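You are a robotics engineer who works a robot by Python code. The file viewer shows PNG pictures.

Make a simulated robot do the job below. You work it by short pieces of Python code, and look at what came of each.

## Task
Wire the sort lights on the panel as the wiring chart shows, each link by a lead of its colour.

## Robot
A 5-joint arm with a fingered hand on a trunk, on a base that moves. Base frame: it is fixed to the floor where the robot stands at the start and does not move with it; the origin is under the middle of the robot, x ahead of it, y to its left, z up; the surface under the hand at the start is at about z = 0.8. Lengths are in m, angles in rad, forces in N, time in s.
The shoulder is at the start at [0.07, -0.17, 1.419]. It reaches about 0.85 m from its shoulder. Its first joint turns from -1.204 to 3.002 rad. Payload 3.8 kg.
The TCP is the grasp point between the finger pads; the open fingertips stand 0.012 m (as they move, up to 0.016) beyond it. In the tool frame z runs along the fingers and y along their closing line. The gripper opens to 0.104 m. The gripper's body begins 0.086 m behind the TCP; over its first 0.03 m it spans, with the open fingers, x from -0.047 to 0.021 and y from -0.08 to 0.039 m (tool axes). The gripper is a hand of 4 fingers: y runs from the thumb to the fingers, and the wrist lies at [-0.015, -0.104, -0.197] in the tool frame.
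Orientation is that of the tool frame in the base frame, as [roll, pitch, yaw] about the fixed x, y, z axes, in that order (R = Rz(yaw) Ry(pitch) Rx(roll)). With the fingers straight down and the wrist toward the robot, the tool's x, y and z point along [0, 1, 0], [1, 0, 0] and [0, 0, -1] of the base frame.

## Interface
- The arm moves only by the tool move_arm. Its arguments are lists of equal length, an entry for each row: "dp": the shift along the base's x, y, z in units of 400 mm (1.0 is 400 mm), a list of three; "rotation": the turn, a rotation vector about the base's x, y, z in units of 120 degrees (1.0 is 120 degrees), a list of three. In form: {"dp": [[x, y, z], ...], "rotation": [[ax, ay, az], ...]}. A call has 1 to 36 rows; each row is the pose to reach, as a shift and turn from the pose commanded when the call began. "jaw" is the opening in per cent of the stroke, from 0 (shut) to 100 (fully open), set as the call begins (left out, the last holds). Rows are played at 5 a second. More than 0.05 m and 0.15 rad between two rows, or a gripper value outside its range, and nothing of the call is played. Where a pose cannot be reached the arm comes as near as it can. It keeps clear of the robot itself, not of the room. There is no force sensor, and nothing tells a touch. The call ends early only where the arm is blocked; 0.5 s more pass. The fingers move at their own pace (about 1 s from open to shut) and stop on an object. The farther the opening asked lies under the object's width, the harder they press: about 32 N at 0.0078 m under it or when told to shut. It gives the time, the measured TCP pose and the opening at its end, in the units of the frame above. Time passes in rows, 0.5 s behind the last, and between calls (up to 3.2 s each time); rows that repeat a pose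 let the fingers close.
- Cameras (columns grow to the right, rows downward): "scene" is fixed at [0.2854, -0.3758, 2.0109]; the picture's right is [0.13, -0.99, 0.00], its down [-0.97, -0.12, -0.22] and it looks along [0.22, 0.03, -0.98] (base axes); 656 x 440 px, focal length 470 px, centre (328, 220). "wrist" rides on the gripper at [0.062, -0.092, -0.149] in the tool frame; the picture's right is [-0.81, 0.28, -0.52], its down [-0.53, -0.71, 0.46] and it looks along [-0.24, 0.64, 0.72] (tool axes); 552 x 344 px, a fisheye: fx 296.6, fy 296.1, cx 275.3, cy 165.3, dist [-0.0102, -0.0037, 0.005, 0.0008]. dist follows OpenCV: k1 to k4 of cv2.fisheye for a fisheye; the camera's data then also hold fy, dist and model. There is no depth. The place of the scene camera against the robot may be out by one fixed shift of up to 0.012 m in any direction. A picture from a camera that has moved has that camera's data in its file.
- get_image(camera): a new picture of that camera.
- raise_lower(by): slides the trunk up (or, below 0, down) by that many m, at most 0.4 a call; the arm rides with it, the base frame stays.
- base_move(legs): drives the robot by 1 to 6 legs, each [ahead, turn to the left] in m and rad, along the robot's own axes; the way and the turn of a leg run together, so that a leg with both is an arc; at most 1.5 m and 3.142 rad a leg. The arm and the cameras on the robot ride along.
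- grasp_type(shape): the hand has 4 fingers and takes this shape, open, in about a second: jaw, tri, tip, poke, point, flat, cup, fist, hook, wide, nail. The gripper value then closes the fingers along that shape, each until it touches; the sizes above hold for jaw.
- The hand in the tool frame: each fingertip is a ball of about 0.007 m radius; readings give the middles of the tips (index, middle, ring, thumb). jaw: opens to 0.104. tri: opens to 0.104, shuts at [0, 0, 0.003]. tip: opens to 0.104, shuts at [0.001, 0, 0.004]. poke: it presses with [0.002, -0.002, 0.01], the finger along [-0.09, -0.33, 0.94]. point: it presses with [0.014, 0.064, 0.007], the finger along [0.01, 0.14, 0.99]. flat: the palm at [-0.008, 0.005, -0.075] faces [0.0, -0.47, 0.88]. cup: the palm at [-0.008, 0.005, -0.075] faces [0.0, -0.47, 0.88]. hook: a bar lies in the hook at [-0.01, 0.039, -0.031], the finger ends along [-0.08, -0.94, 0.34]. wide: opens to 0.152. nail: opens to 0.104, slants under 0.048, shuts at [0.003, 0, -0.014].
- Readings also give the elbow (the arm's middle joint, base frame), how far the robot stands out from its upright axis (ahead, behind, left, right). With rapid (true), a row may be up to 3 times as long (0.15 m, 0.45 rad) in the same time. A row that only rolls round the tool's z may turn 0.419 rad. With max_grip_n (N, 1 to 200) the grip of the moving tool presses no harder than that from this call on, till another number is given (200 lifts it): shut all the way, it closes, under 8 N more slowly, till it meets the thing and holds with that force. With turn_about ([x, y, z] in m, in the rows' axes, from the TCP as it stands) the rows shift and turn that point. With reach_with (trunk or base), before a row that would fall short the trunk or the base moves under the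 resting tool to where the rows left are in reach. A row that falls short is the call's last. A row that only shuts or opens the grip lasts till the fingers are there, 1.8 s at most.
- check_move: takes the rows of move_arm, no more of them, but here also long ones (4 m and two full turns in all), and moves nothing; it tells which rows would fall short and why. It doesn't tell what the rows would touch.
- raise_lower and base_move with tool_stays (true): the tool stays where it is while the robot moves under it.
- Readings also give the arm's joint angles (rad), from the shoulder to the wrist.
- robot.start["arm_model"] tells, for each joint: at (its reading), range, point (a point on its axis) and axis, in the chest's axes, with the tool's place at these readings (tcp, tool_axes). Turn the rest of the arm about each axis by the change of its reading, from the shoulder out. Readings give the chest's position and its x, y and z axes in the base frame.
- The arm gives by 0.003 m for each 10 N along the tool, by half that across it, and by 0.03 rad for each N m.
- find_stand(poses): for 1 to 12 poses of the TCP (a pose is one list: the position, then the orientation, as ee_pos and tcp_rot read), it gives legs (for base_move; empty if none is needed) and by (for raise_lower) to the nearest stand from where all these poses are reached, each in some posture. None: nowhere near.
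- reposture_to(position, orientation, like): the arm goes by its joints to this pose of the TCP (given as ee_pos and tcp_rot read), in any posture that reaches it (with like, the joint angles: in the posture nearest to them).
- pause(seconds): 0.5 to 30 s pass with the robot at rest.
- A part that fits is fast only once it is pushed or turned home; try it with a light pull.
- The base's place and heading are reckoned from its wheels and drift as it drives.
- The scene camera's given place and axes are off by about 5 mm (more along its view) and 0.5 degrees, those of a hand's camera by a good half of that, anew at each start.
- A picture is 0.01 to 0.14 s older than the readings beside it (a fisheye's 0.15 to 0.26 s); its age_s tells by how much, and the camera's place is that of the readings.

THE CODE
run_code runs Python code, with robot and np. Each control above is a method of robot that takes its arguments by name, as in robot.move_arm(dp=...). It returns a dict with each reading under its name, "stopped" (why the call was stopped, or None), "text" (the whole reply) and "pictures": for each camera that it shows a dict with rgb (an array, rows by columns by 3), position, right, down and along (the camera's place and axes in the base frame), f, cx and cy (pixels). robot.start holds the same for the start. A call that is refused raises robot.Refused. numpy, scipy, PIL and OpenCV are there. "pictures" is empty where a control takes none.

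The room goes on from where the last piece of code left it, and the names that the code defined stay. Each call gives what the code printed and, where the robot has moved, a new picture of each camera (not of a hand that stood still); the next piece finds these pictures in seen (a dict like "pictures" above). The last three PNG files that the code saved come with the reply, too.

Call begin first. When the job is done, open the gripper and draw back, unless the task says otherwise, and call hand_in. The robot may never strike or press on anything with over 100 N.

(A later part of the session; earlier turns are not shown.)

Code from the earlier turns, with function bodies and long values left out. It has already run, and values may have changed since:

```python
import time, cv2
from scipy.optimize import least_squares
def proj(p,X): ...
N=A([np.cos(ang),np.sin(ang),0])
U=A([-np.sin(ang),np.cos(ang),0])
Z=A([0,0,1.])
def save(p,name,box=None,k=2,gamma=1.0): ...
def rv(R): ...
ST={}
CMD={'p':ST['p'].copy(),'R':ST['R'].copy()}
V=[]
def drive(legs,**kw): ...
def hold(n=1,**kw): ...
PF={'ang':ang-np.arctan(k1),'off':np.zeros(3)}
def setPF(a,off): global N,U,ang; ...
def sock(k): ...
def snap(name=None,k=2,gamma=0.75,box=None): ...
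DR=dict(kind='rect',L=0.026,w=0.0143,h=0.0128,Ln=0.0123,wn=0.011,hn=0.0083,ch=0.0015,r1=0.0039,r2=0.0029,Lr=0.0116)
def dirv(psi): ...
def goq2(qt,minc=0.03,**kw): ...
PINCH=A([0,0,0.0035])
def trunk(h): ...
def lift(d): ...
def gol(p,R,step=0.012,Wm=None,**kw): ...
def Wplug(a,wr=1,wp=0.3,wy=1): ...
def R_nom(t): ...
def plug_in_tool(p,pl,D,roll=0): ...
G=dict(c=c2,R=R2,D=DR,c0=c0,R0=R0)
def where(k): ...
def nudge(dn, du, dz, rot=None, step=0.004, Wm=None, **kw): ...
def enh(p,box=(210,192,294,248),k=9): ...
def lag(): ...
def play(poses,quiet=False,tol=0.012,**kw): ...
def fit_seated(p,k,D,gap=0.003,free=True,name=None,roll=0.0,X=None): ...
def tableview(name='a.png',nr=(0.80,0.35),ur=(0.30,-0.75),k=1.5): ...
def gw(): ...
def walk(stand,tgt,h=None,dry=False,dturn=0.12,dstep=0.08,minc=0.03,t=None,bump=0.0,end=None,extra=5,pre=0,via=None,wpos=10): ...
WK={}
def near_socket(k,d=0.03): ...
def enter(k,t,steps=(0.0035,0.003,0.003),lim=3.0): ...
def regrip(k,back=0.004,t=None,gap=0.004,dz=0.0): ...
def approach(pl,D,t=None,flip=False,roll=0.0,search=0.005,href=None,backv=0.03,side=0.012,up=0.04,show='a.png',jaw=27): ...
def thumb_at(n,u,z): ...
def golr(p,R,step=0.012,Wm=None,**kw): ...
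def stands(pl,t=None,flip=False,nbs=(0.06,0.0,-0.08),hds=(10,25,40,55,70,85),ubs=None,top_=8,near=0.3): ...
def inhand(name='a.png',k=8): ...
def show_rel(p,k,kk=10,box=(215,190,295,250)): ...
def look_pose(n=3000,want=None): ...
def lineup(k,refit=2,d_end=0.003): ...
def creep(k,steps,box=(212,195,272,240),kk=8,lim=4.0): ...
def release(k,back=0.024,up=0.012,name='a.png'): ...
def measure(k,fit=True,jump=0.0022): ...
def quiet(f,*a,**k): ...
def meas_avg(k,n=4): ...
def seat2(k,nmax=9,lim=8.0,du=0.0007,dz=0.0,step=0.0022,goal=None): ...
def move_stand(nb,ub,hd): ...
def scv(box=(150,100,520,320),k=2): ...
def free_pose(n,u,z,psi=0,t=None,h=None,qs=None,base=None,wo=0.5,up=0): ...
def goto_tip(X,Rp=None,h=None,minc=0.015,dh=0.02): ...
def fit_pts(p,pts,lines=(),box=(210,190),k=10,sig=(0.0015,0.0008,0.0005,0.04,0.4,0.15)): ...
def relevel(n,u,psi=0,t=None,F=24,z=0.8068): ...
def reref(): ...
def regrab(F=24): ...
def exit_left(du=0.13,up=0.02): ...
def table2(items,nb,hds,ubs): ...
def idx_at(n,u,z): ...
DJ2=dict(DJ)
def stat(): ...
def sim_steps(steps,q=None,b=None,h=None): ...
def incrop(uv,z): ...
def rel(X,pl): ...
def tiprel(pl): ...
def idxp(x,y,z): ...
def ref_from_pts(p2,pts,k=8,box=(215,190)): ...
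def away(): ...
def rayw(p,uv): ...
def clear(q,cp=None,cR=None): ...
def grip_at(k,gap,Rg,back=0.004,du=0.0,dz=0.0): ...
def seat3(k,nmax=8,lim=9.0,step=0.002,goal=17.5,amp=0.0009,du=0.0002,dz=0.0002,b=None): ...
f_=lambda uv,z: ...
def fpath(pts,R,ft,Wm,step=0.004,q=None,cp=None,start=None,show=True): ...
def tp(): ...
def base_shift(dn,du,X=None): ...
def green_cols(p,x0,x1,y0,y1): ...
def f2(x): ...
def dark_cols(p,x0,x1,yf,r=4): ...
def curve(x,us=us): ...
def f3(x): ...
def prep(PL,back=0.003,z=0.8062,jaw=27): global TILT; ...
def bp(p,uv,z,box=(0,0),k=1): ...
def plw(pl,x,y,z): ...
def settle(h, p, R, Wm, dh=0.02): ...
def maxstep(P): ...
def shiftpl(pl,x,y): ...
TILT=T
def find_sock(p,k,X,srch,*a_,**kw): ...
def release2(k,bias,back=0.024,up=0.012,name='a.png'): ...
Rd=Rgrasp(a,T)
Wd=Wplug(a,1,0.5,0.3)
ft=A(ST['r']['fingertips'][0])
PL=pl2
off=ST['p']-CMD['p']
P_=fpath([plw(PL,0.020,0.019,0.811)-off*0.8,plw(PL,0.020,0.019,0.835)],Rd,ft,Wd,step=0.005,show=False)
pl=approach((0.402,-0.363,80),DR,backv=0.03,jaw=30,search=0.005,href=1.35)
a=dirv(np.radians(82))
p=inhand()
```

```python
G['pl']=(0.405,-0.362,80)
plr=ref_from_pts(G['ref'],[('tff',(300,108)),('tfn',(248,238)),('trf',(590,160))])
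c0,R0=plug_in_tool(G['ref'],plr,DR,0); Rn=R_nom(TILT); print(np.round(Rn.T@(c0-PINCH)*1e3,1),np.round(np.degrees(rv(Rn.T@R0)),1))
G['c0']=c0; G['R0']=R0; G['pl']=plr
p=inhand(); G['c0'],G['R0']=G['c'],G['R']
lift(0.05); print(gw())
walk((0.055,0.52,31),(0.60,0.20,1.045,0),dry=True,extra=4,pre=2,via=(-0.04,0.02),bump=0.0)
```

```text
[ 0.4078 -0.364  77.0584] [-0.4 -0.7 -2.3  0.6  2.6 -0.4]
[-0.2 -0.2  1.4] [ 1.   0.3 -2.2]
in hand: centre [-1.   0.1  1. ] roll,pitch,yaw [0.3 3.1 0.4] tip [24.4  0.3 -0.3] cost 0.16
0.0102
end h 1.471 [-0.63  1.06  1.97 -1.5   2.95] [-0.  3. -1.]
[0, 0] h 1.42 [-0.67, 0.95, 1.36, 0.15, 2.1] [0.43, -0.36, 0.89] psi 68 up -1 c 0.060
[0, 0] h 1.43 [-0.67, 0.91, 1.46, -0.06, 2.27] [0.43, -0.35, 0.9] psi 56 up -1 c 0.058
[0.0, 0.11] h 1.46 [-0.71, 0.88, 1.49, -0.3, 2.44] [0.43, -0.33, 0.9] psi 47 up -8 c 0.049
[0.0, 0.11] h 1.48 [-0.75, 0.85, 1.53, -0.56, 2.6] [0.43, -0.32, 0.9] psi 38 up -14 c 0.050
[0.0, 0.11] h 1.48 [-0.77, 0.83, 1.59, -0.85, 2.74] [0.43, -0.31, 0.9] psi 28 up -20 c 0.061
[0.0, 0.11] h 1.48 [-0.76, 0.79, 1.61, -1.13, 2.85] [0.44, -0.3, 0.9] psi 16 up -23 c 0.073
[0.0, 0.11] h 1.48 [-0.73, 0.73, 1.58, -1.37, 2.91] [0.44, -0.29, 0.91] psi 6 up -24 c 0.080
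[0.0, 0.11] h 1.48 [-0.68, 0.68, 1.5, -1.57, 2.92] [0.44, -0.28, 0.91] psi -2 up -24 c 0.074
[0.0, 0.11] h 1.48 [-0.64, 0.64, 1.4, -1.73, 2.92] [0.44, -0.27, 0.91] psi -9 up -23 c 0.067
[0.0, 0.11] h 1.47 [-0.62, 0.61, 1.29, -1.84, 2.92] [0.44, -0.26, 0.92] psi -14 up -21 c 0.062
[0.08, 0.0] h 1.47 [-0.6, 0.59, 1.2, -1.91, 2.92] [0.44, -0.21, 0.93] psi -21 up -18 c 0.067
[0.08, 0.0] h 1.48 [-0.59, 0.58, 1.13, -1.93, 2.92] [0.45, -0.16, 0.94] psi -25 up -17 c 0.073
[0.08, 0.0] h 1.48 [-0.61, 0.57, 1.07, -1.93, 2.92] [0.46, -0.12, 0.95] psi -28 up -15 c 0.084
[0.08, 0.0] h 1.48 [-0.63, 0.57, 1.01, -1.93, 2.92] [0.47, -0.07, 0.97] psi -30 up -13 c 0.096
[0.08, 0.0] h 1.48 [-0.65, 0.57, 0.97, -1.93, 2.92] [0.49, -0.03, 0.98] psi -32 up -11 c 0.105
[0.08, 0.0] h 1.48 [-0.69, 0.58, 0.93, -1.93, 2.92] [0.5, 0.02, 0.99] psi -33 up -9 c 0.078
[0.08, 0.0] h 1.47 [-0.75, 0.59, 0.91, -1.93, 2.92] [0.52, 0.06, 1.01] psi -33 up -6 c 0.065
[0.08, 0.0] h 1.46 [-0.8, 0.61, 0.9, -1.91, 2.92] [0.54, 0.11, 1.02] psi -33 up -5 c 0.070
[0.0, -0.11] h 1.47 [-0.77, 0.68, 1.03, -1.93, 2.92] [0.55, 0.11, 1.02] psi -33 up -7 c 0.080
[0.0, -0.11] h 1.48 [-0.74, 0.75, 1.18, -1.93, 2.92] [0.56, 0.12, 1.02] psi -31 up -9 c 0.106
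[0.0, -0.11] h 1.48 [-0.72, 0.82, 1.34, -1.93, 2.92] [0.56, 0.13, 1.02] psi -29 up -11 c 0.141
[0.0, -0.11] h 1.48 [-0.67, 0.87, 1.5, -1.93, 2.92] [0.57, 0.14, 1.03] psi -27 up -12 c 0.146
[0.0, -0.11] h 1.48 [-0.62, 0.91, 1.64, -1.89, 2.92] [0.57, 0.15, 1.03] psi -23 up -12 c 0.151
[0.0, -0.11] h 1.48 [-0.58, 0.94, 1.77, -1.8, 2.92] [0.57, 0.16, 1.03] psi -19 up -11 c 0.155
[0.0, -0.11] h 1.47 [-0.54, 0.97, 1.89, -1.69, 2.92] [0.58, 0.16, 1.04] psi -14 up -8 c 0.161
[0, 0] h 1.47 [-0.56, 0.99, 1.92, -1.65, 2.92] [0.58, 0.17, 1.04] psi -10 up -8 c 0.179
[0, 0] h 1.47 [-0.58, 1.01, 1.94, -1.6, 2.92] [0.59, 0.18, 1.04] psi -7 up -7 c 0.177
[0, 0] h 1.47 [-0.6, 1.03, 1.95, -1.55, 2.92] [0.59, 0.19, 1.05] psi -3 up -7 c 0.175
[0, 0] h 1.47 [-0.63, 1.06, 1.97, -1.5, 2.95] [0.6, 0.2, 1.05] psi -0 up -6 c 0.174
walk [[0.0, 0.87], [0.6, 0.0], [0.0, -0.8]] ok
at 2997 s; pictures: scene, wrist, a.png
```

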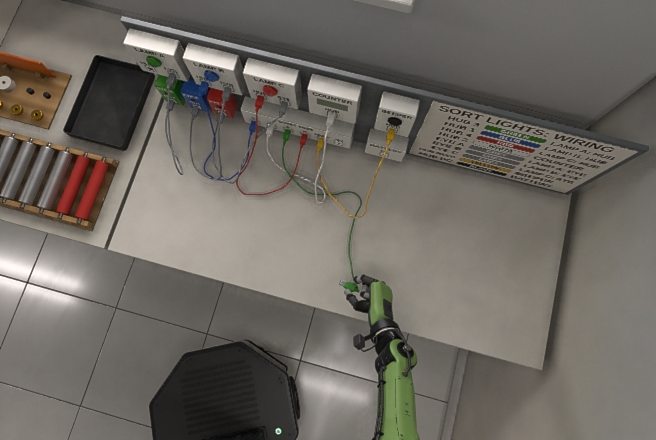

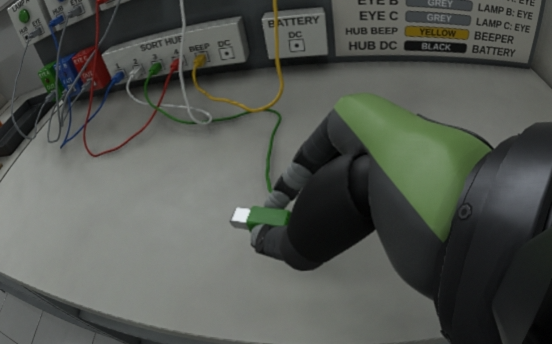

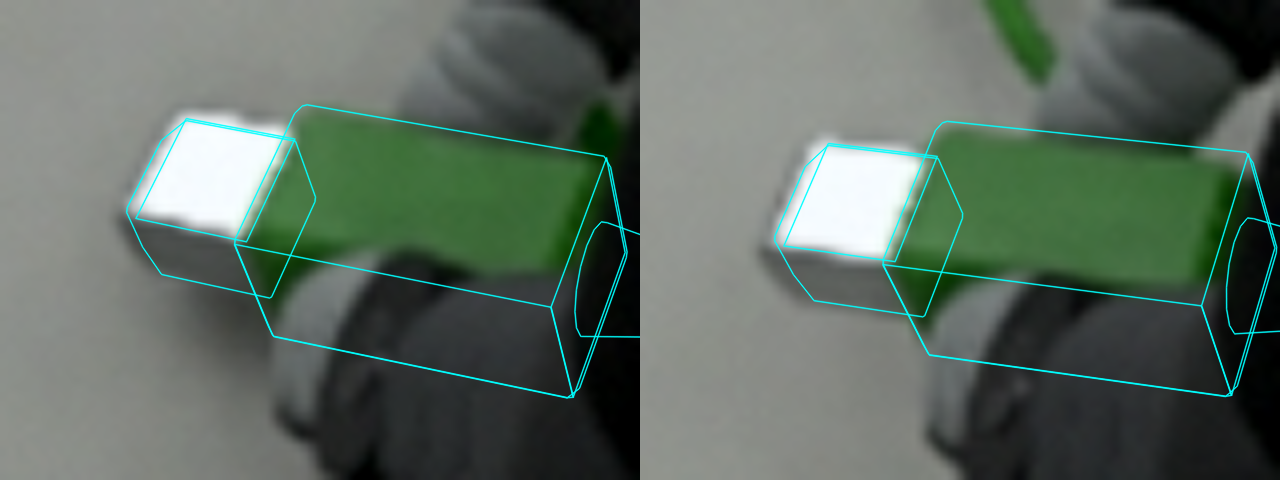

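```python
def dowalk_part(k0,k1,held=True):
    X,steps=WK['X'],WK['steps']
    for k in range(k0,min(k1,len(steps))+1):
        s_,a=steps[k-1]; qm=(X[k,:5]+X[k-1,:5])/2
        if np.abs(qm-ST['q']).max()>0.01 and not goq2(qm,0.0): return False
        if abs(s_)+abs(a)>0 and drive([[float(s_),float(a)]])['stopped']: return False
        if abs(X[k,5]-ST['cp'][2])>(0.012 if k<len(steps) else 0.002): trunk(X[k,5])
        if held and gw()<0.003: print('LOST',k); return False
    if k1>=len(steps): goq2(X[-1,:5],0.0)
    stat(); return True
print(dowalk_part(1,7)); hold(1); p=snap(); save(enh(p,box=(190,170,330,280),k=5),'a.png',k=1); sc=tableview('b.png',nr=(0.80,0.35),ur=(0.2,-0.52),k=1.5)
```

```text
tool [ 0.448 -0.269  0.899] base [-0.082 -0.067  1.479] 58.3 gw 0.0105
True
at 3017 s; pictures: scene, wrist, a.png, b.png
```

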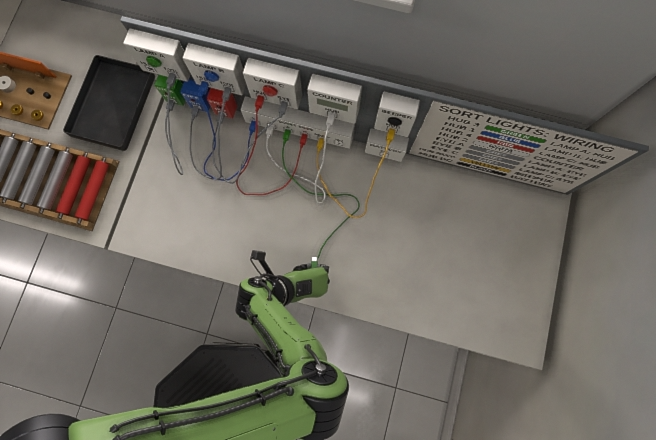

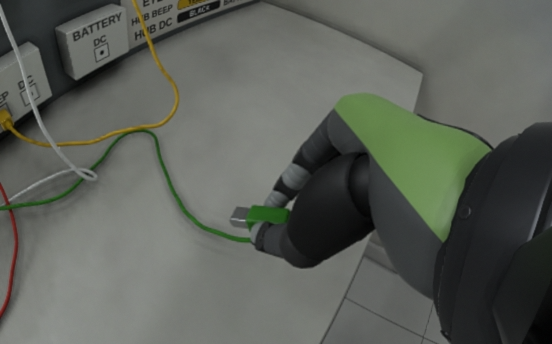

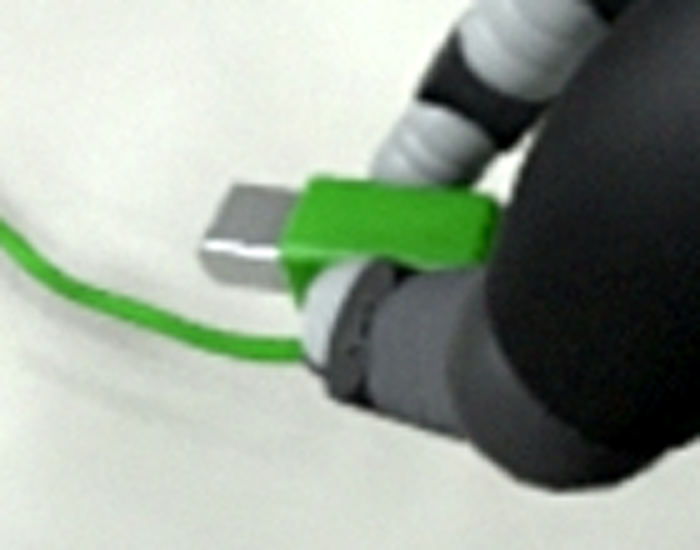

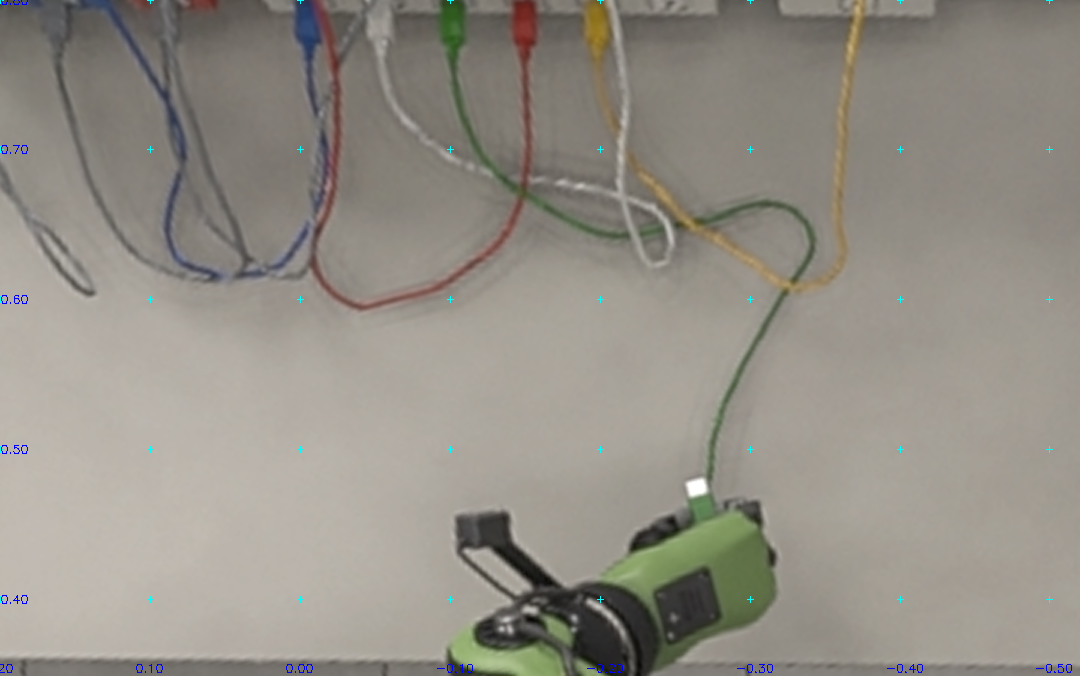

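```python
print(dowalk_part(8,14)); hold(1); p=snap(); save(enh(p,box=(190,170,330,280),k=5),'a.png',k=1); sc=tableview('b.png',nr=(0.80,0.35),ur=(0.2,-0.52),k=1.5)
```

```text
tool [ 0.479 -0.059  0.951] base [-0.013  0.223  1.479] 76.9 gw 0.01
True
at 3036 s; pictures: scene, wrist, a.png, b.png
```

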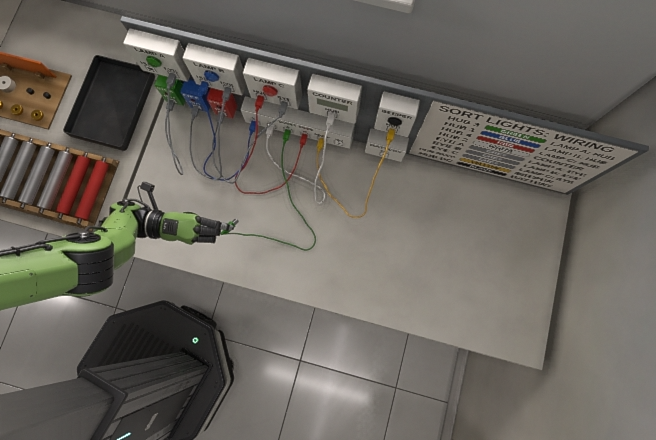

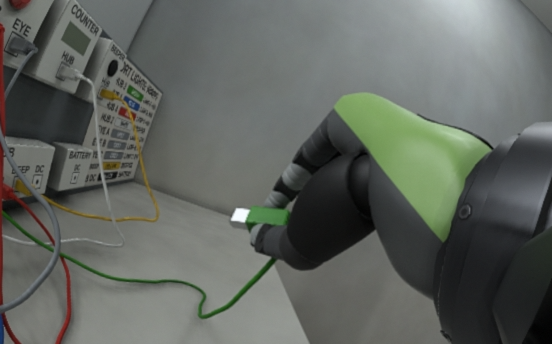

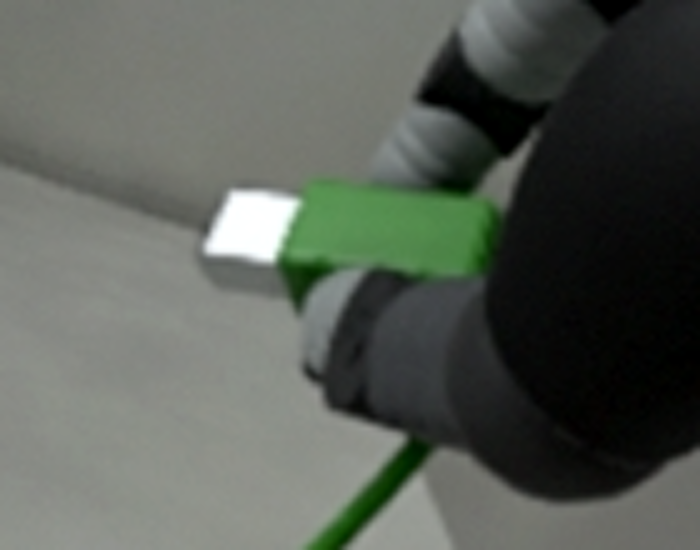

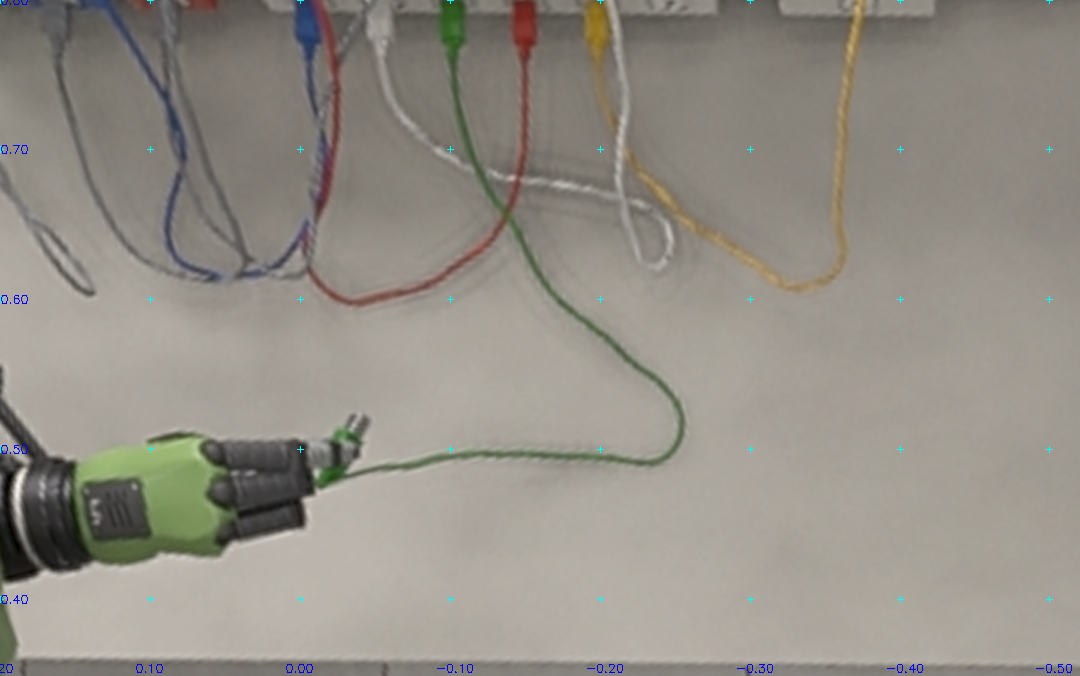

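```python
print(dowalk_part(15,40)); p=inhand('a.png'); sc=tableview('b.png',nr=(0.80,0.35),ur=(0.4,-0.42),k=1.5)
for k in ('LAh',): print(k,proj(p,sock(k)),find_sock(p,k,sock(k),0.025))
```

```text
tool [0.601 0.202 1.047] base [0.056 0.519 1.47 ] 31.3 gw 0.0099
True
in hand: centre [-0.8 -0.1  1.6] roll,pitch,yaw [-0.1  1.7  1.4] tip [24.6  0.5  0.8] cost 0.31
LAh [[ 97.5644 205.7648]] (array([ 96.4989, 207.528 ]), np.float32(0.83015484), array([0.7991, 0.1388, 1.0169]))
at 3073 s; pictures: scene, wrist, a.png, b.png
```

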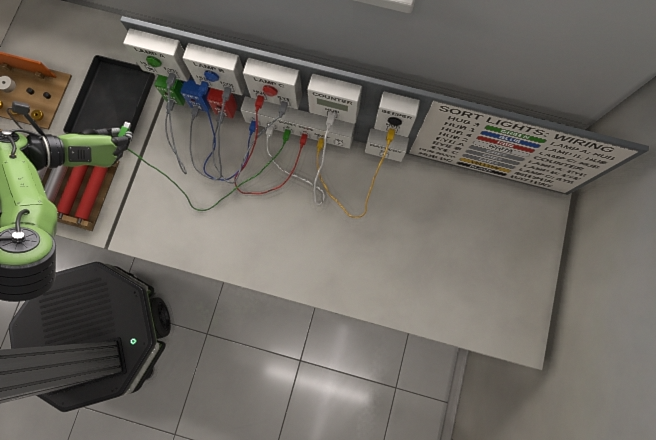

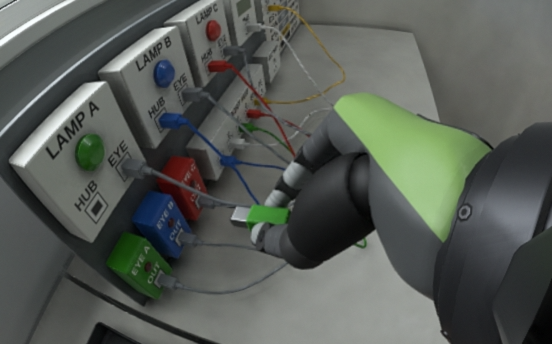

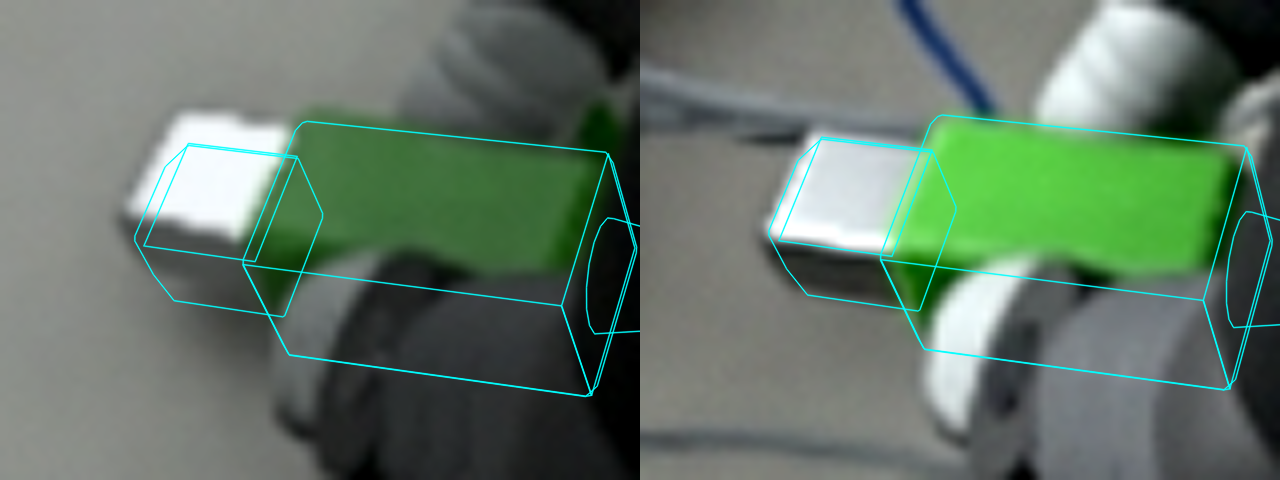

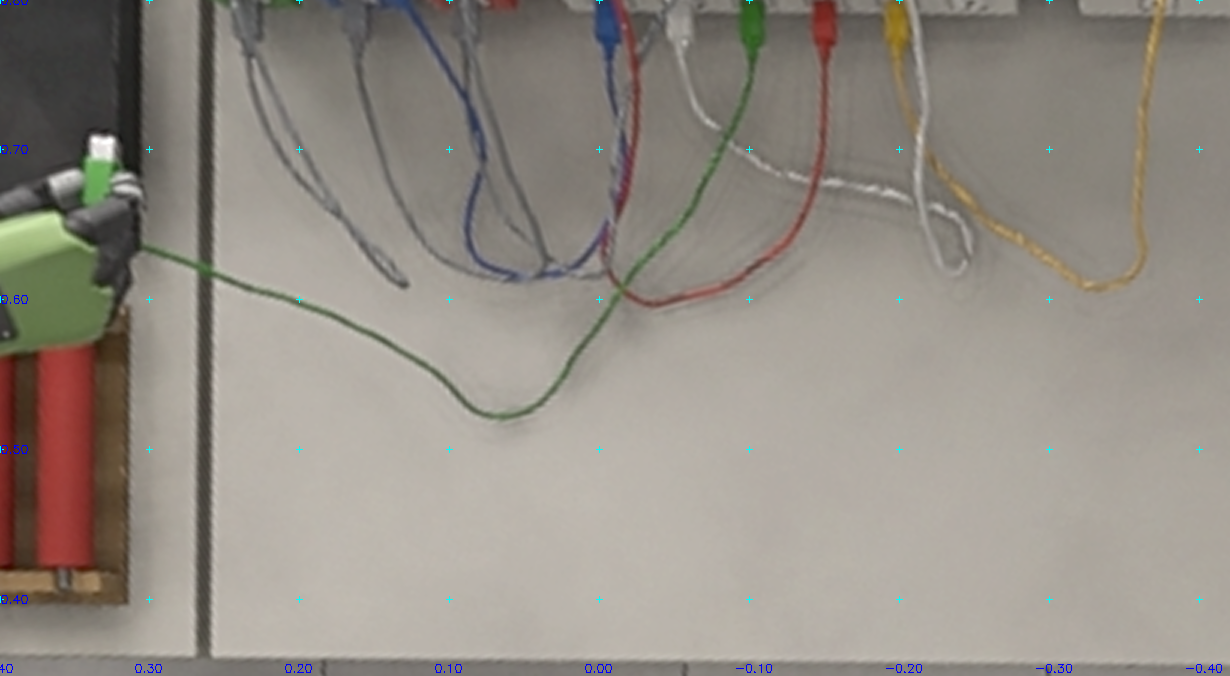

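```python
def loc1(p,k,srch=0.012):
    f=find_sock(p,k,sock(k),srch)
    if not f or f[1]<0.6: print('not seen'); return
    X=sock(k); o=least_squares(lambda x:np.r_[(proj(p,X+x[0]*N+x[1]*U+x[2]*Z)[0]-f[0])/0.15,x[:2]/0.005,x[2]/0.0007],np.zeros(3),x_scale=0.001); print('shift',np.round(o.x*1e3,1))
    off=PF['off']+o.x[0]*N+o.x[1]*U; off[2]=0; setPF(PF['ang'],off)
loc1(p,'LAh')
print(near_socket('LAh',d=0.034)); hold(1); p=snap(); loc1(p,'LAh',0.006); p,t,e=lineup('LAh',refit=2,d_end=0.0045); print(ST['r']['fingertips'][0],ST['r']['fingertips'][3])
```

```text
shift [-0.1  2.2 -0. ]
insert h 1.374 [-0.07  0.96  1.63 -1.45  2.53] [0. 0. 0.]
True
shift [ 1.4 -0.7  0. ]
 seen ['LAh'] shift [ 0.  0. -0.]
in hand: centre [-1.2 -0.1  1.6] roll,pitch,yaw [-0.7  3.2  2.7] tip [24.1  1.1  0.2] cost 0.31
 tip to socket mm (n,u,z) [-33.4   2.3   3.6] angles [-2.1  0.5  1.3]
 seen ['LAh'] shift [-1.2  1.3 -0.7]
in hand: centre [-0.4 -0.3  1.7] roll,pitch,yaw [0.6 2.4 0.2] tip [25.  -0.2  0.7] cost 0.32
 tip to socket mm (n,u,z) [-12.2  -1.9  -1.1] angles [ 1.1 -0.6 -2.1]
 seen ['LAh'] shift [-0.1  0.4 -0.1]
 tip to socket mm (n,u,z) [-5.3 -0.3  1.3] angles [ 1.  -0.2 -1.6]
 seen ['LAh'] shift [-0.1  0.4 -0.1]
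[2.5 1.1 3.4]
[0.0, 0.0142, 0.0028] [0.0027, -0.011, 0.0012]
at 3087 s; pictures: scene, wrist, b.png, a.png
```

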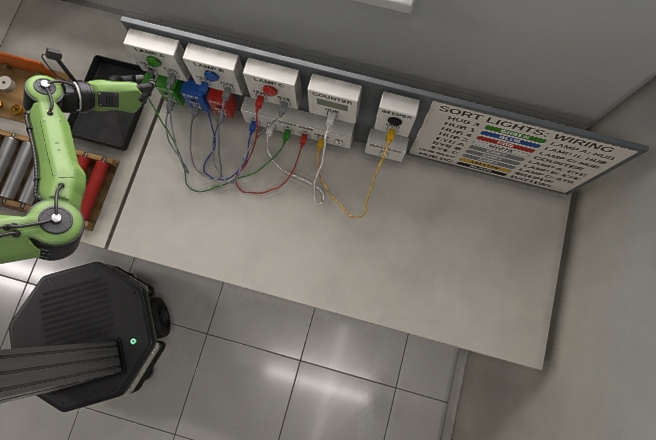

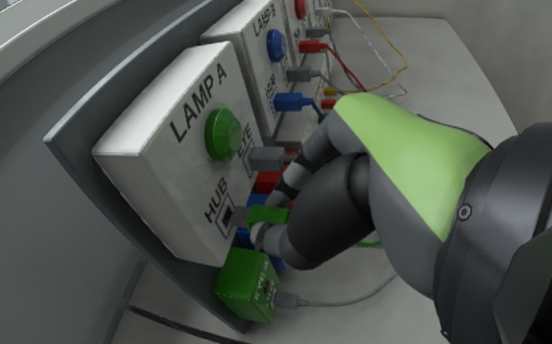

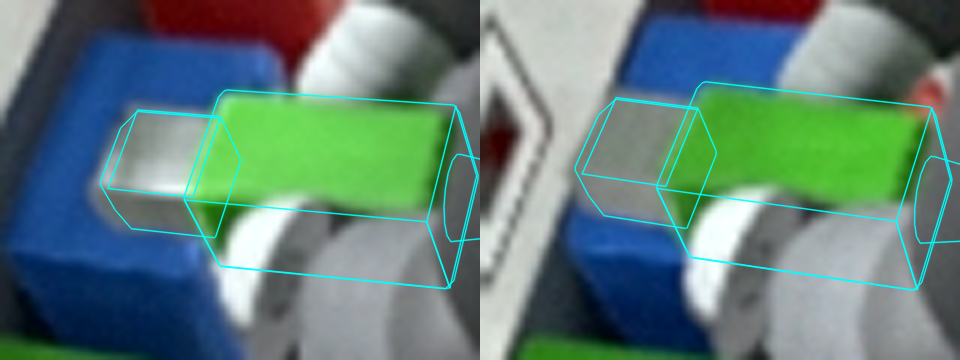

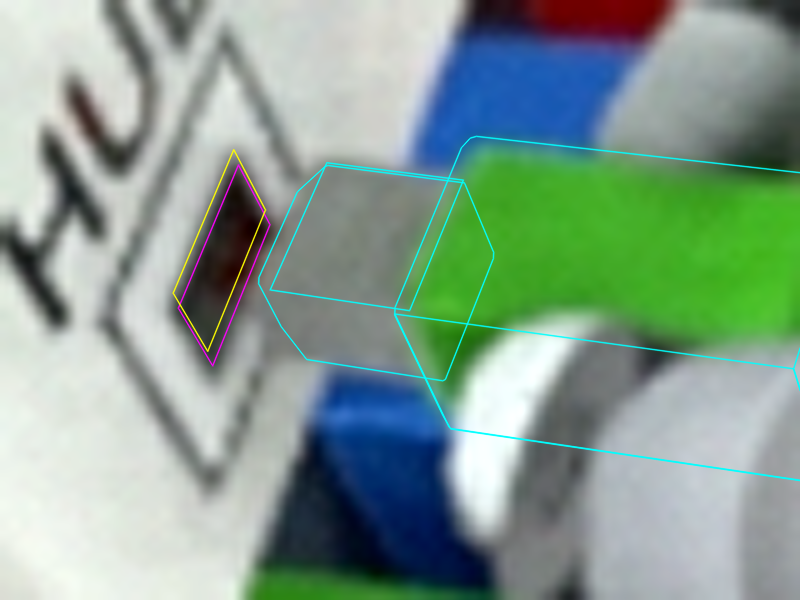

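```python
p=creep('LAh',[(0.002,0.0006,-0.0006),0.0015,0.0015,0.0015,0.0015,0.002],box=(208,190,278,245),kk=6,lim=0.5)
```

```text
[1.6 1.3 3.7] (array([-4.2,  1.1,  0.9]), array([ 1.1, -0.1, -1.1])) 0.0102
[0.8 1.  2.7] (array([-3.5,  0.8, -0.1]), array([ 1.2, -0.1, -1. ])) 0.0098
[2.  1.2 2.8] (array([-0.8,  1. ,  0. ]), array([ 1.2, -0.1, -1. ])) 0.0093
[0.4 0.  3.5] (array([-1. , -0.2,  0.7]), array([ 1.1,  0. , -1.1])) 0.0093
[1.6 1.6 4.8] (array([1.8, 1.4, 2. ]), array([ 1.2, -0.1, -1.1])) 0.0077
[0.8 1.6 4.8] (array([3. , 1.3, 2. ]), array([ 1.3,  0.2, -1. ])) 0.0077
at 3093 s; pictures: scene, wrist, a.png
```

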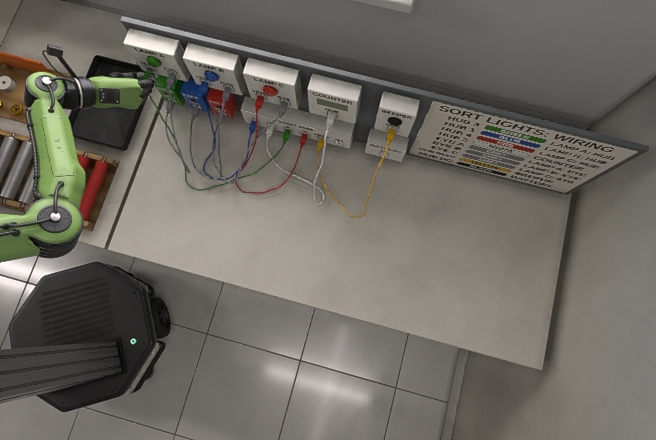

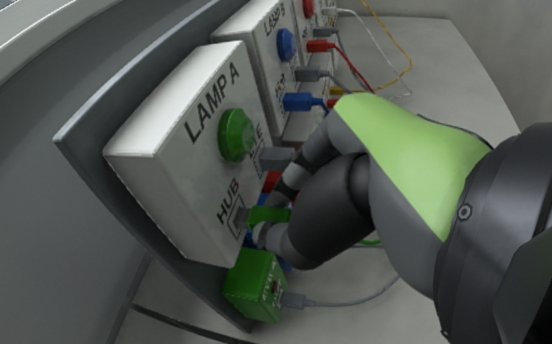

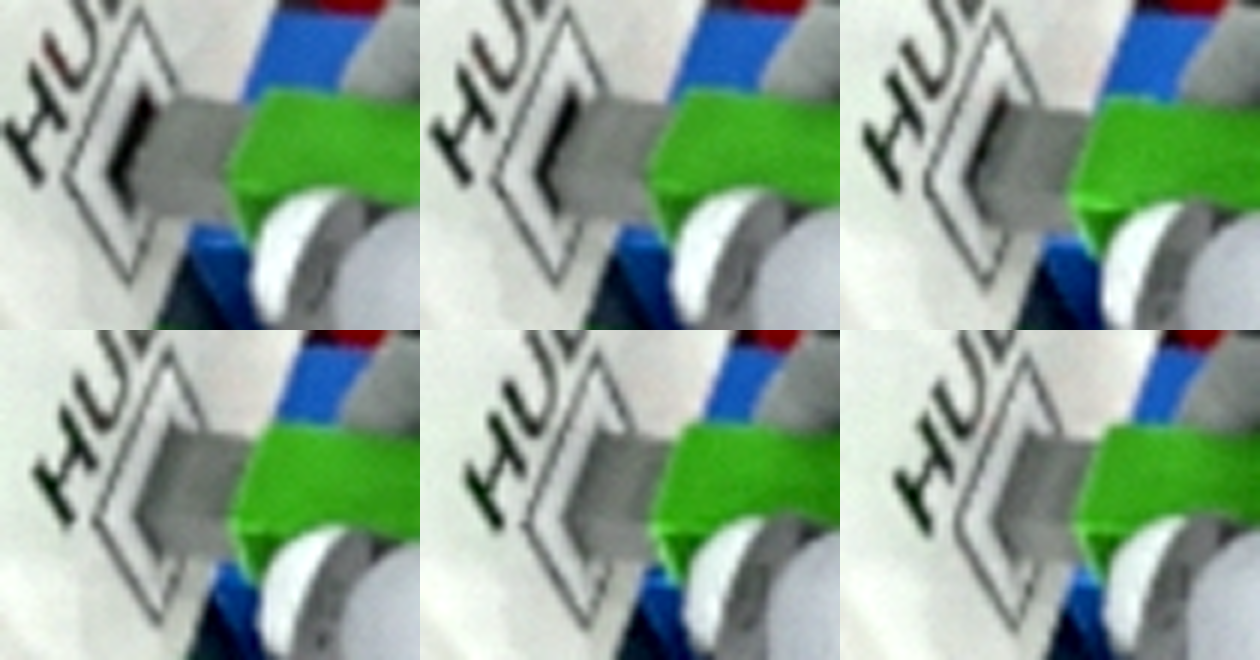

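```python
p=seat3('LAh',nmax=6,lim=4.0,step=0.0013,goal=6.8,amp=0.0008,du=-0.0001,dz=-0.0002,b=2.0)
save(enh(p,box=(200,180,300,260),k=8),'b.png',k=1)
```

```text
[-0.2  1.4  5.1] [3.2 1.  2.1] 0.0077
[-0.2  1.2  5.2] [4.5 0.8 2. ] 0.0077
[-1.2  1.2  5.3] [4.9 0.7 1.9] 0.0077
[-1.4  1.3  3.4] [ 6.   0.7 -0.2] 0.008
[-1.8  1.2  5.5] [6.9 0.4 1.7] 0.0079
at 3097 s; pictures: scene, wrist, a.png, b.png
```

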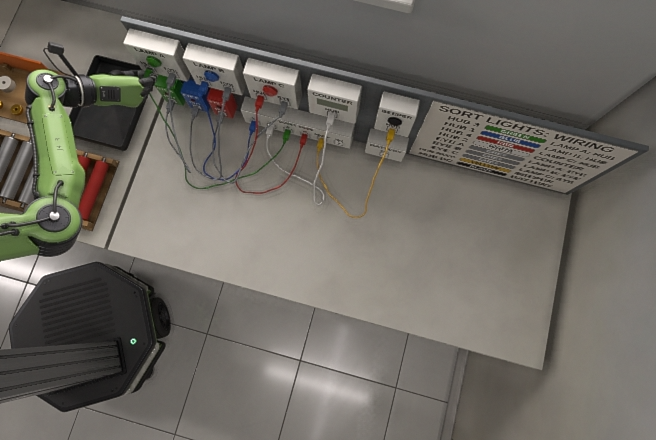

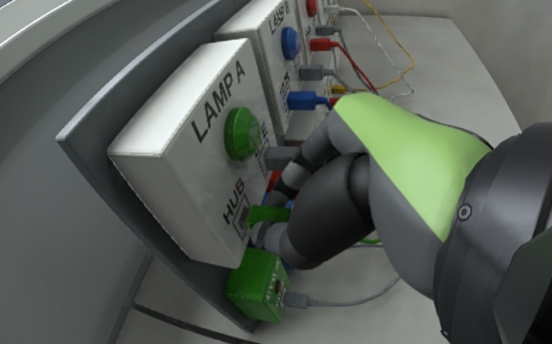

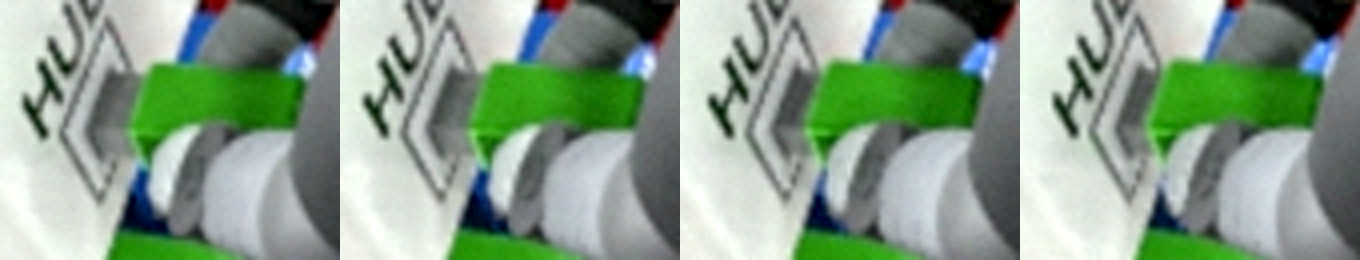

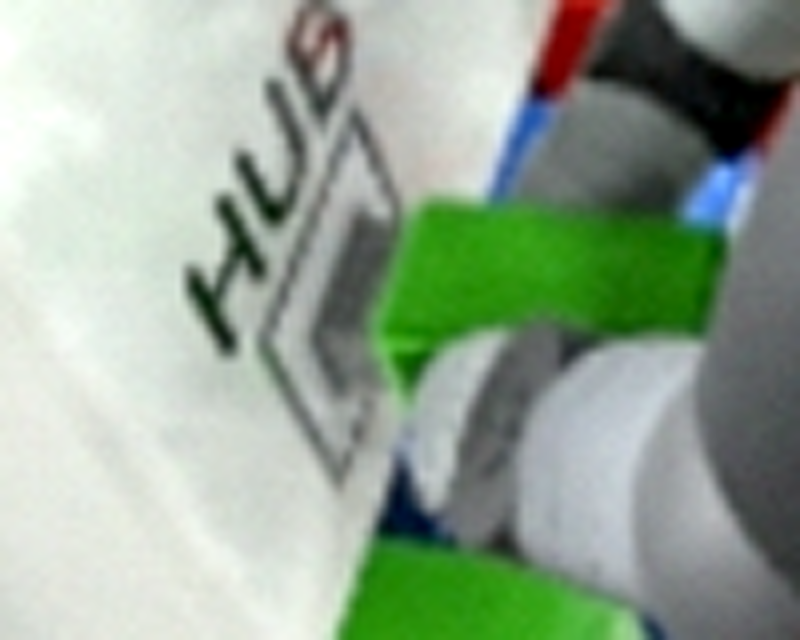

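```python
nudge(-0.003,0,0.0008); hold(2,jaw=0,max_grip_n=200); print(lag(),where('LAh'),gw())
p=seat3('LAh',nmax=7,lim=8.5,goal=13.5,b=2.0,dz=0.0003)
save(enh(p,box=(190,160,320,270),k=6),'b.png',k=1)
```

```text
[1.2 1.3 5. ] (array([6.9, 0.7, 1.8]), array([ 1.2,  0.3, -0.9])) 0.0075
[-1.3  1.9  4.8] [6.4 1.4 1.9] 0.0075
[-3.   1.8  4.5] [6.7 1.5 1.9] 0.0075
[-3.6  1.1  4.4] [8.  0.9 2. ] 0.0075
[-5.4  1.7  4.3] [8.2 1.7 2.2] 0.0075
[-4.1  1.4  4.1] [11.6  1.8  2.3] 0.0075
[-5.7  1.2  4.3] [12.   1.7  2.7] 0.0075
[-5.2  2.2  4.3] [14.5  2.8  2.9] 0.0084
at 3107 s; pictures: scene, wrist, a.png, b.png
```

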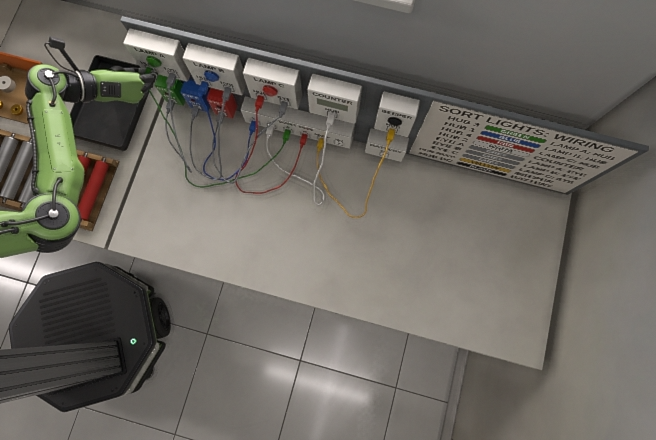

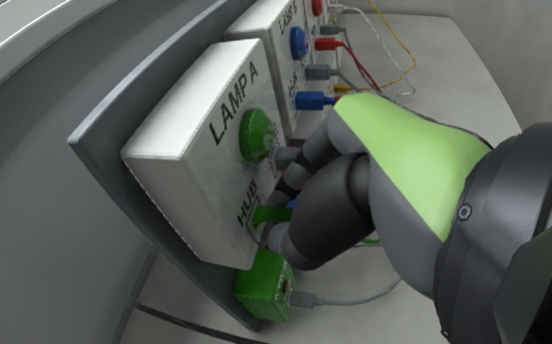

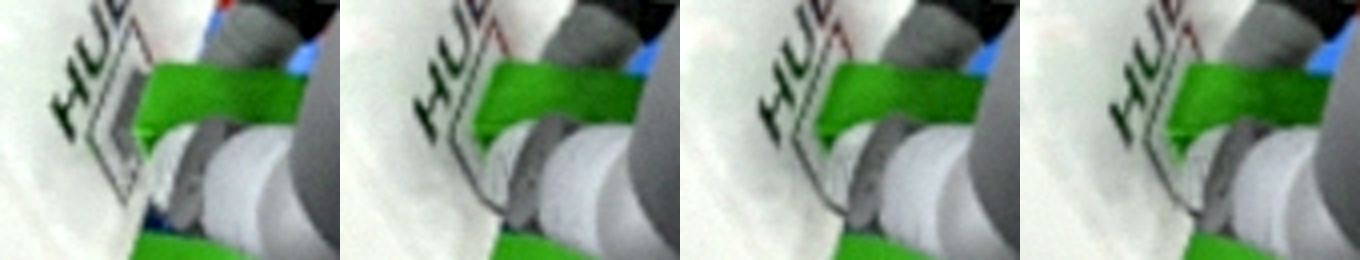

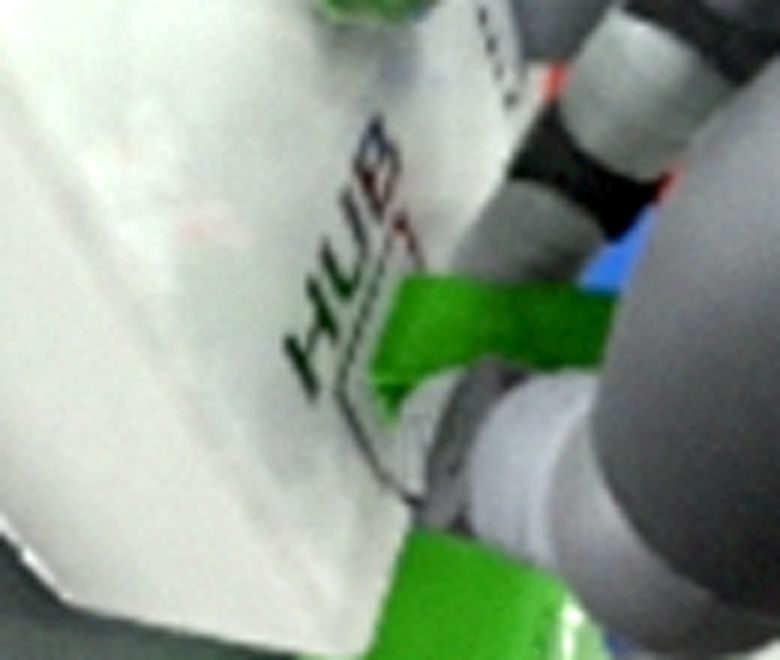

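```python
p,x=release2('LAh',(2.0,1.0,3.6)); x2,_=fit_seated(p,'LAe',DJ2,gap=0.001)
```

```text
unloaded [1.1 0.8 3.5]
no socket seen
LAh gap mm 0.1 off [ 1.2 -0.5] pitch,yaw [-0.2 -1. ] cost 0.32
no socket seen
LAe gap mm -0.2 off [ 0.9 -0.5] pitch,yaw [-0.7 -0.8] cost 0.28
at 3111 s; pictures: scene, wrist, a.png, b.png
```

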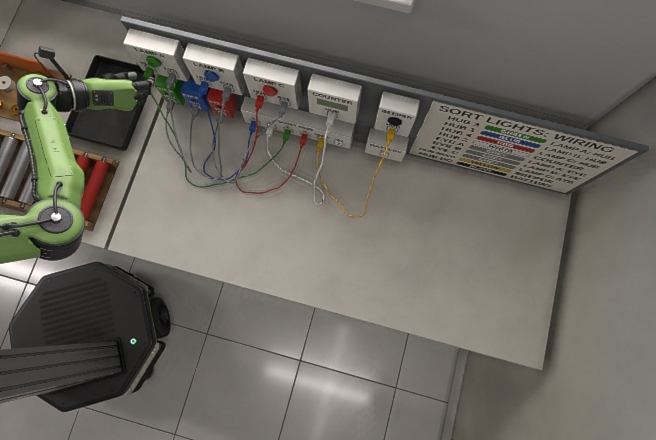

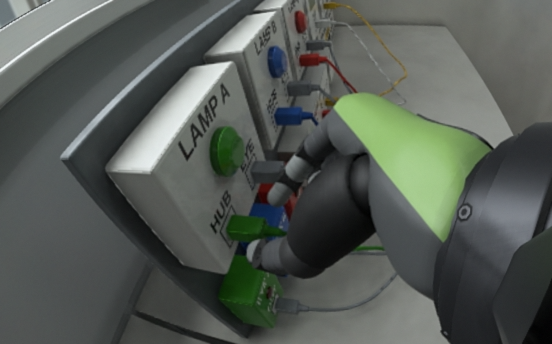

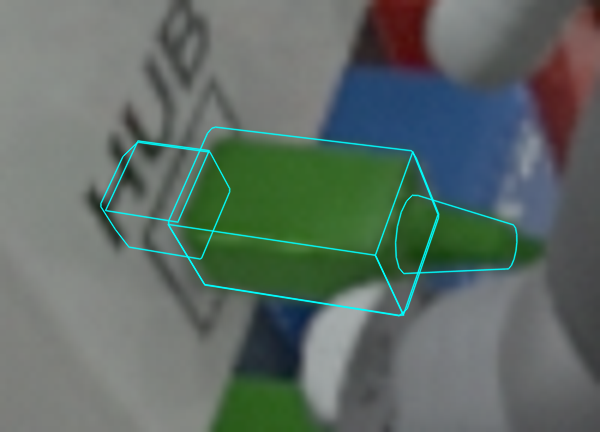

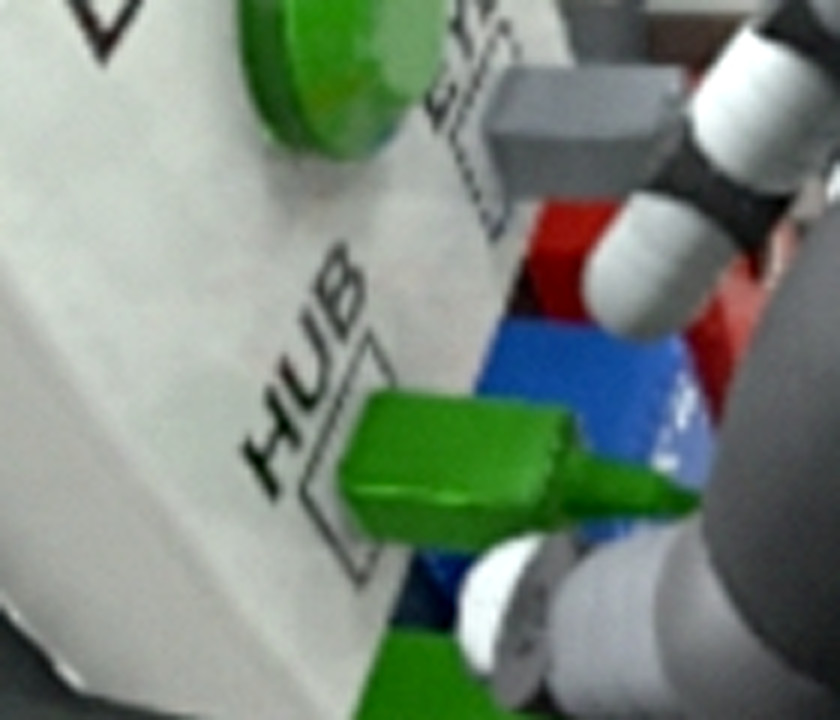

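```python
golr(CMD['p']+0.015*Z,CMD['R'],Wm=Wplug(N,1,1,1)); print(away()); stat()
s0=robot.start['pictures']; print(list(s0.keys()))
def gam(a,g=0.6,k=2): return cv2.resize((255*(a/255.)**g).astype(np.uint8),None,fx=k,fy=k,interpolation=cv2.INTER_CUBIC)
save(gam(s0['scene']['rgb'],0.7,2.4),'a.png',k=1); save(gam(s0['wrist']['rgb'],0.7,2.4),'b.png',k=1)
```

```text
True
tool [0.47  0.544 1.117] base [0.054 0.518 1.448] 31.3 gw 0.0282
['scene', 'wrist']
at 3122 s; pictures: scene, wrist, a.png, b.png
```

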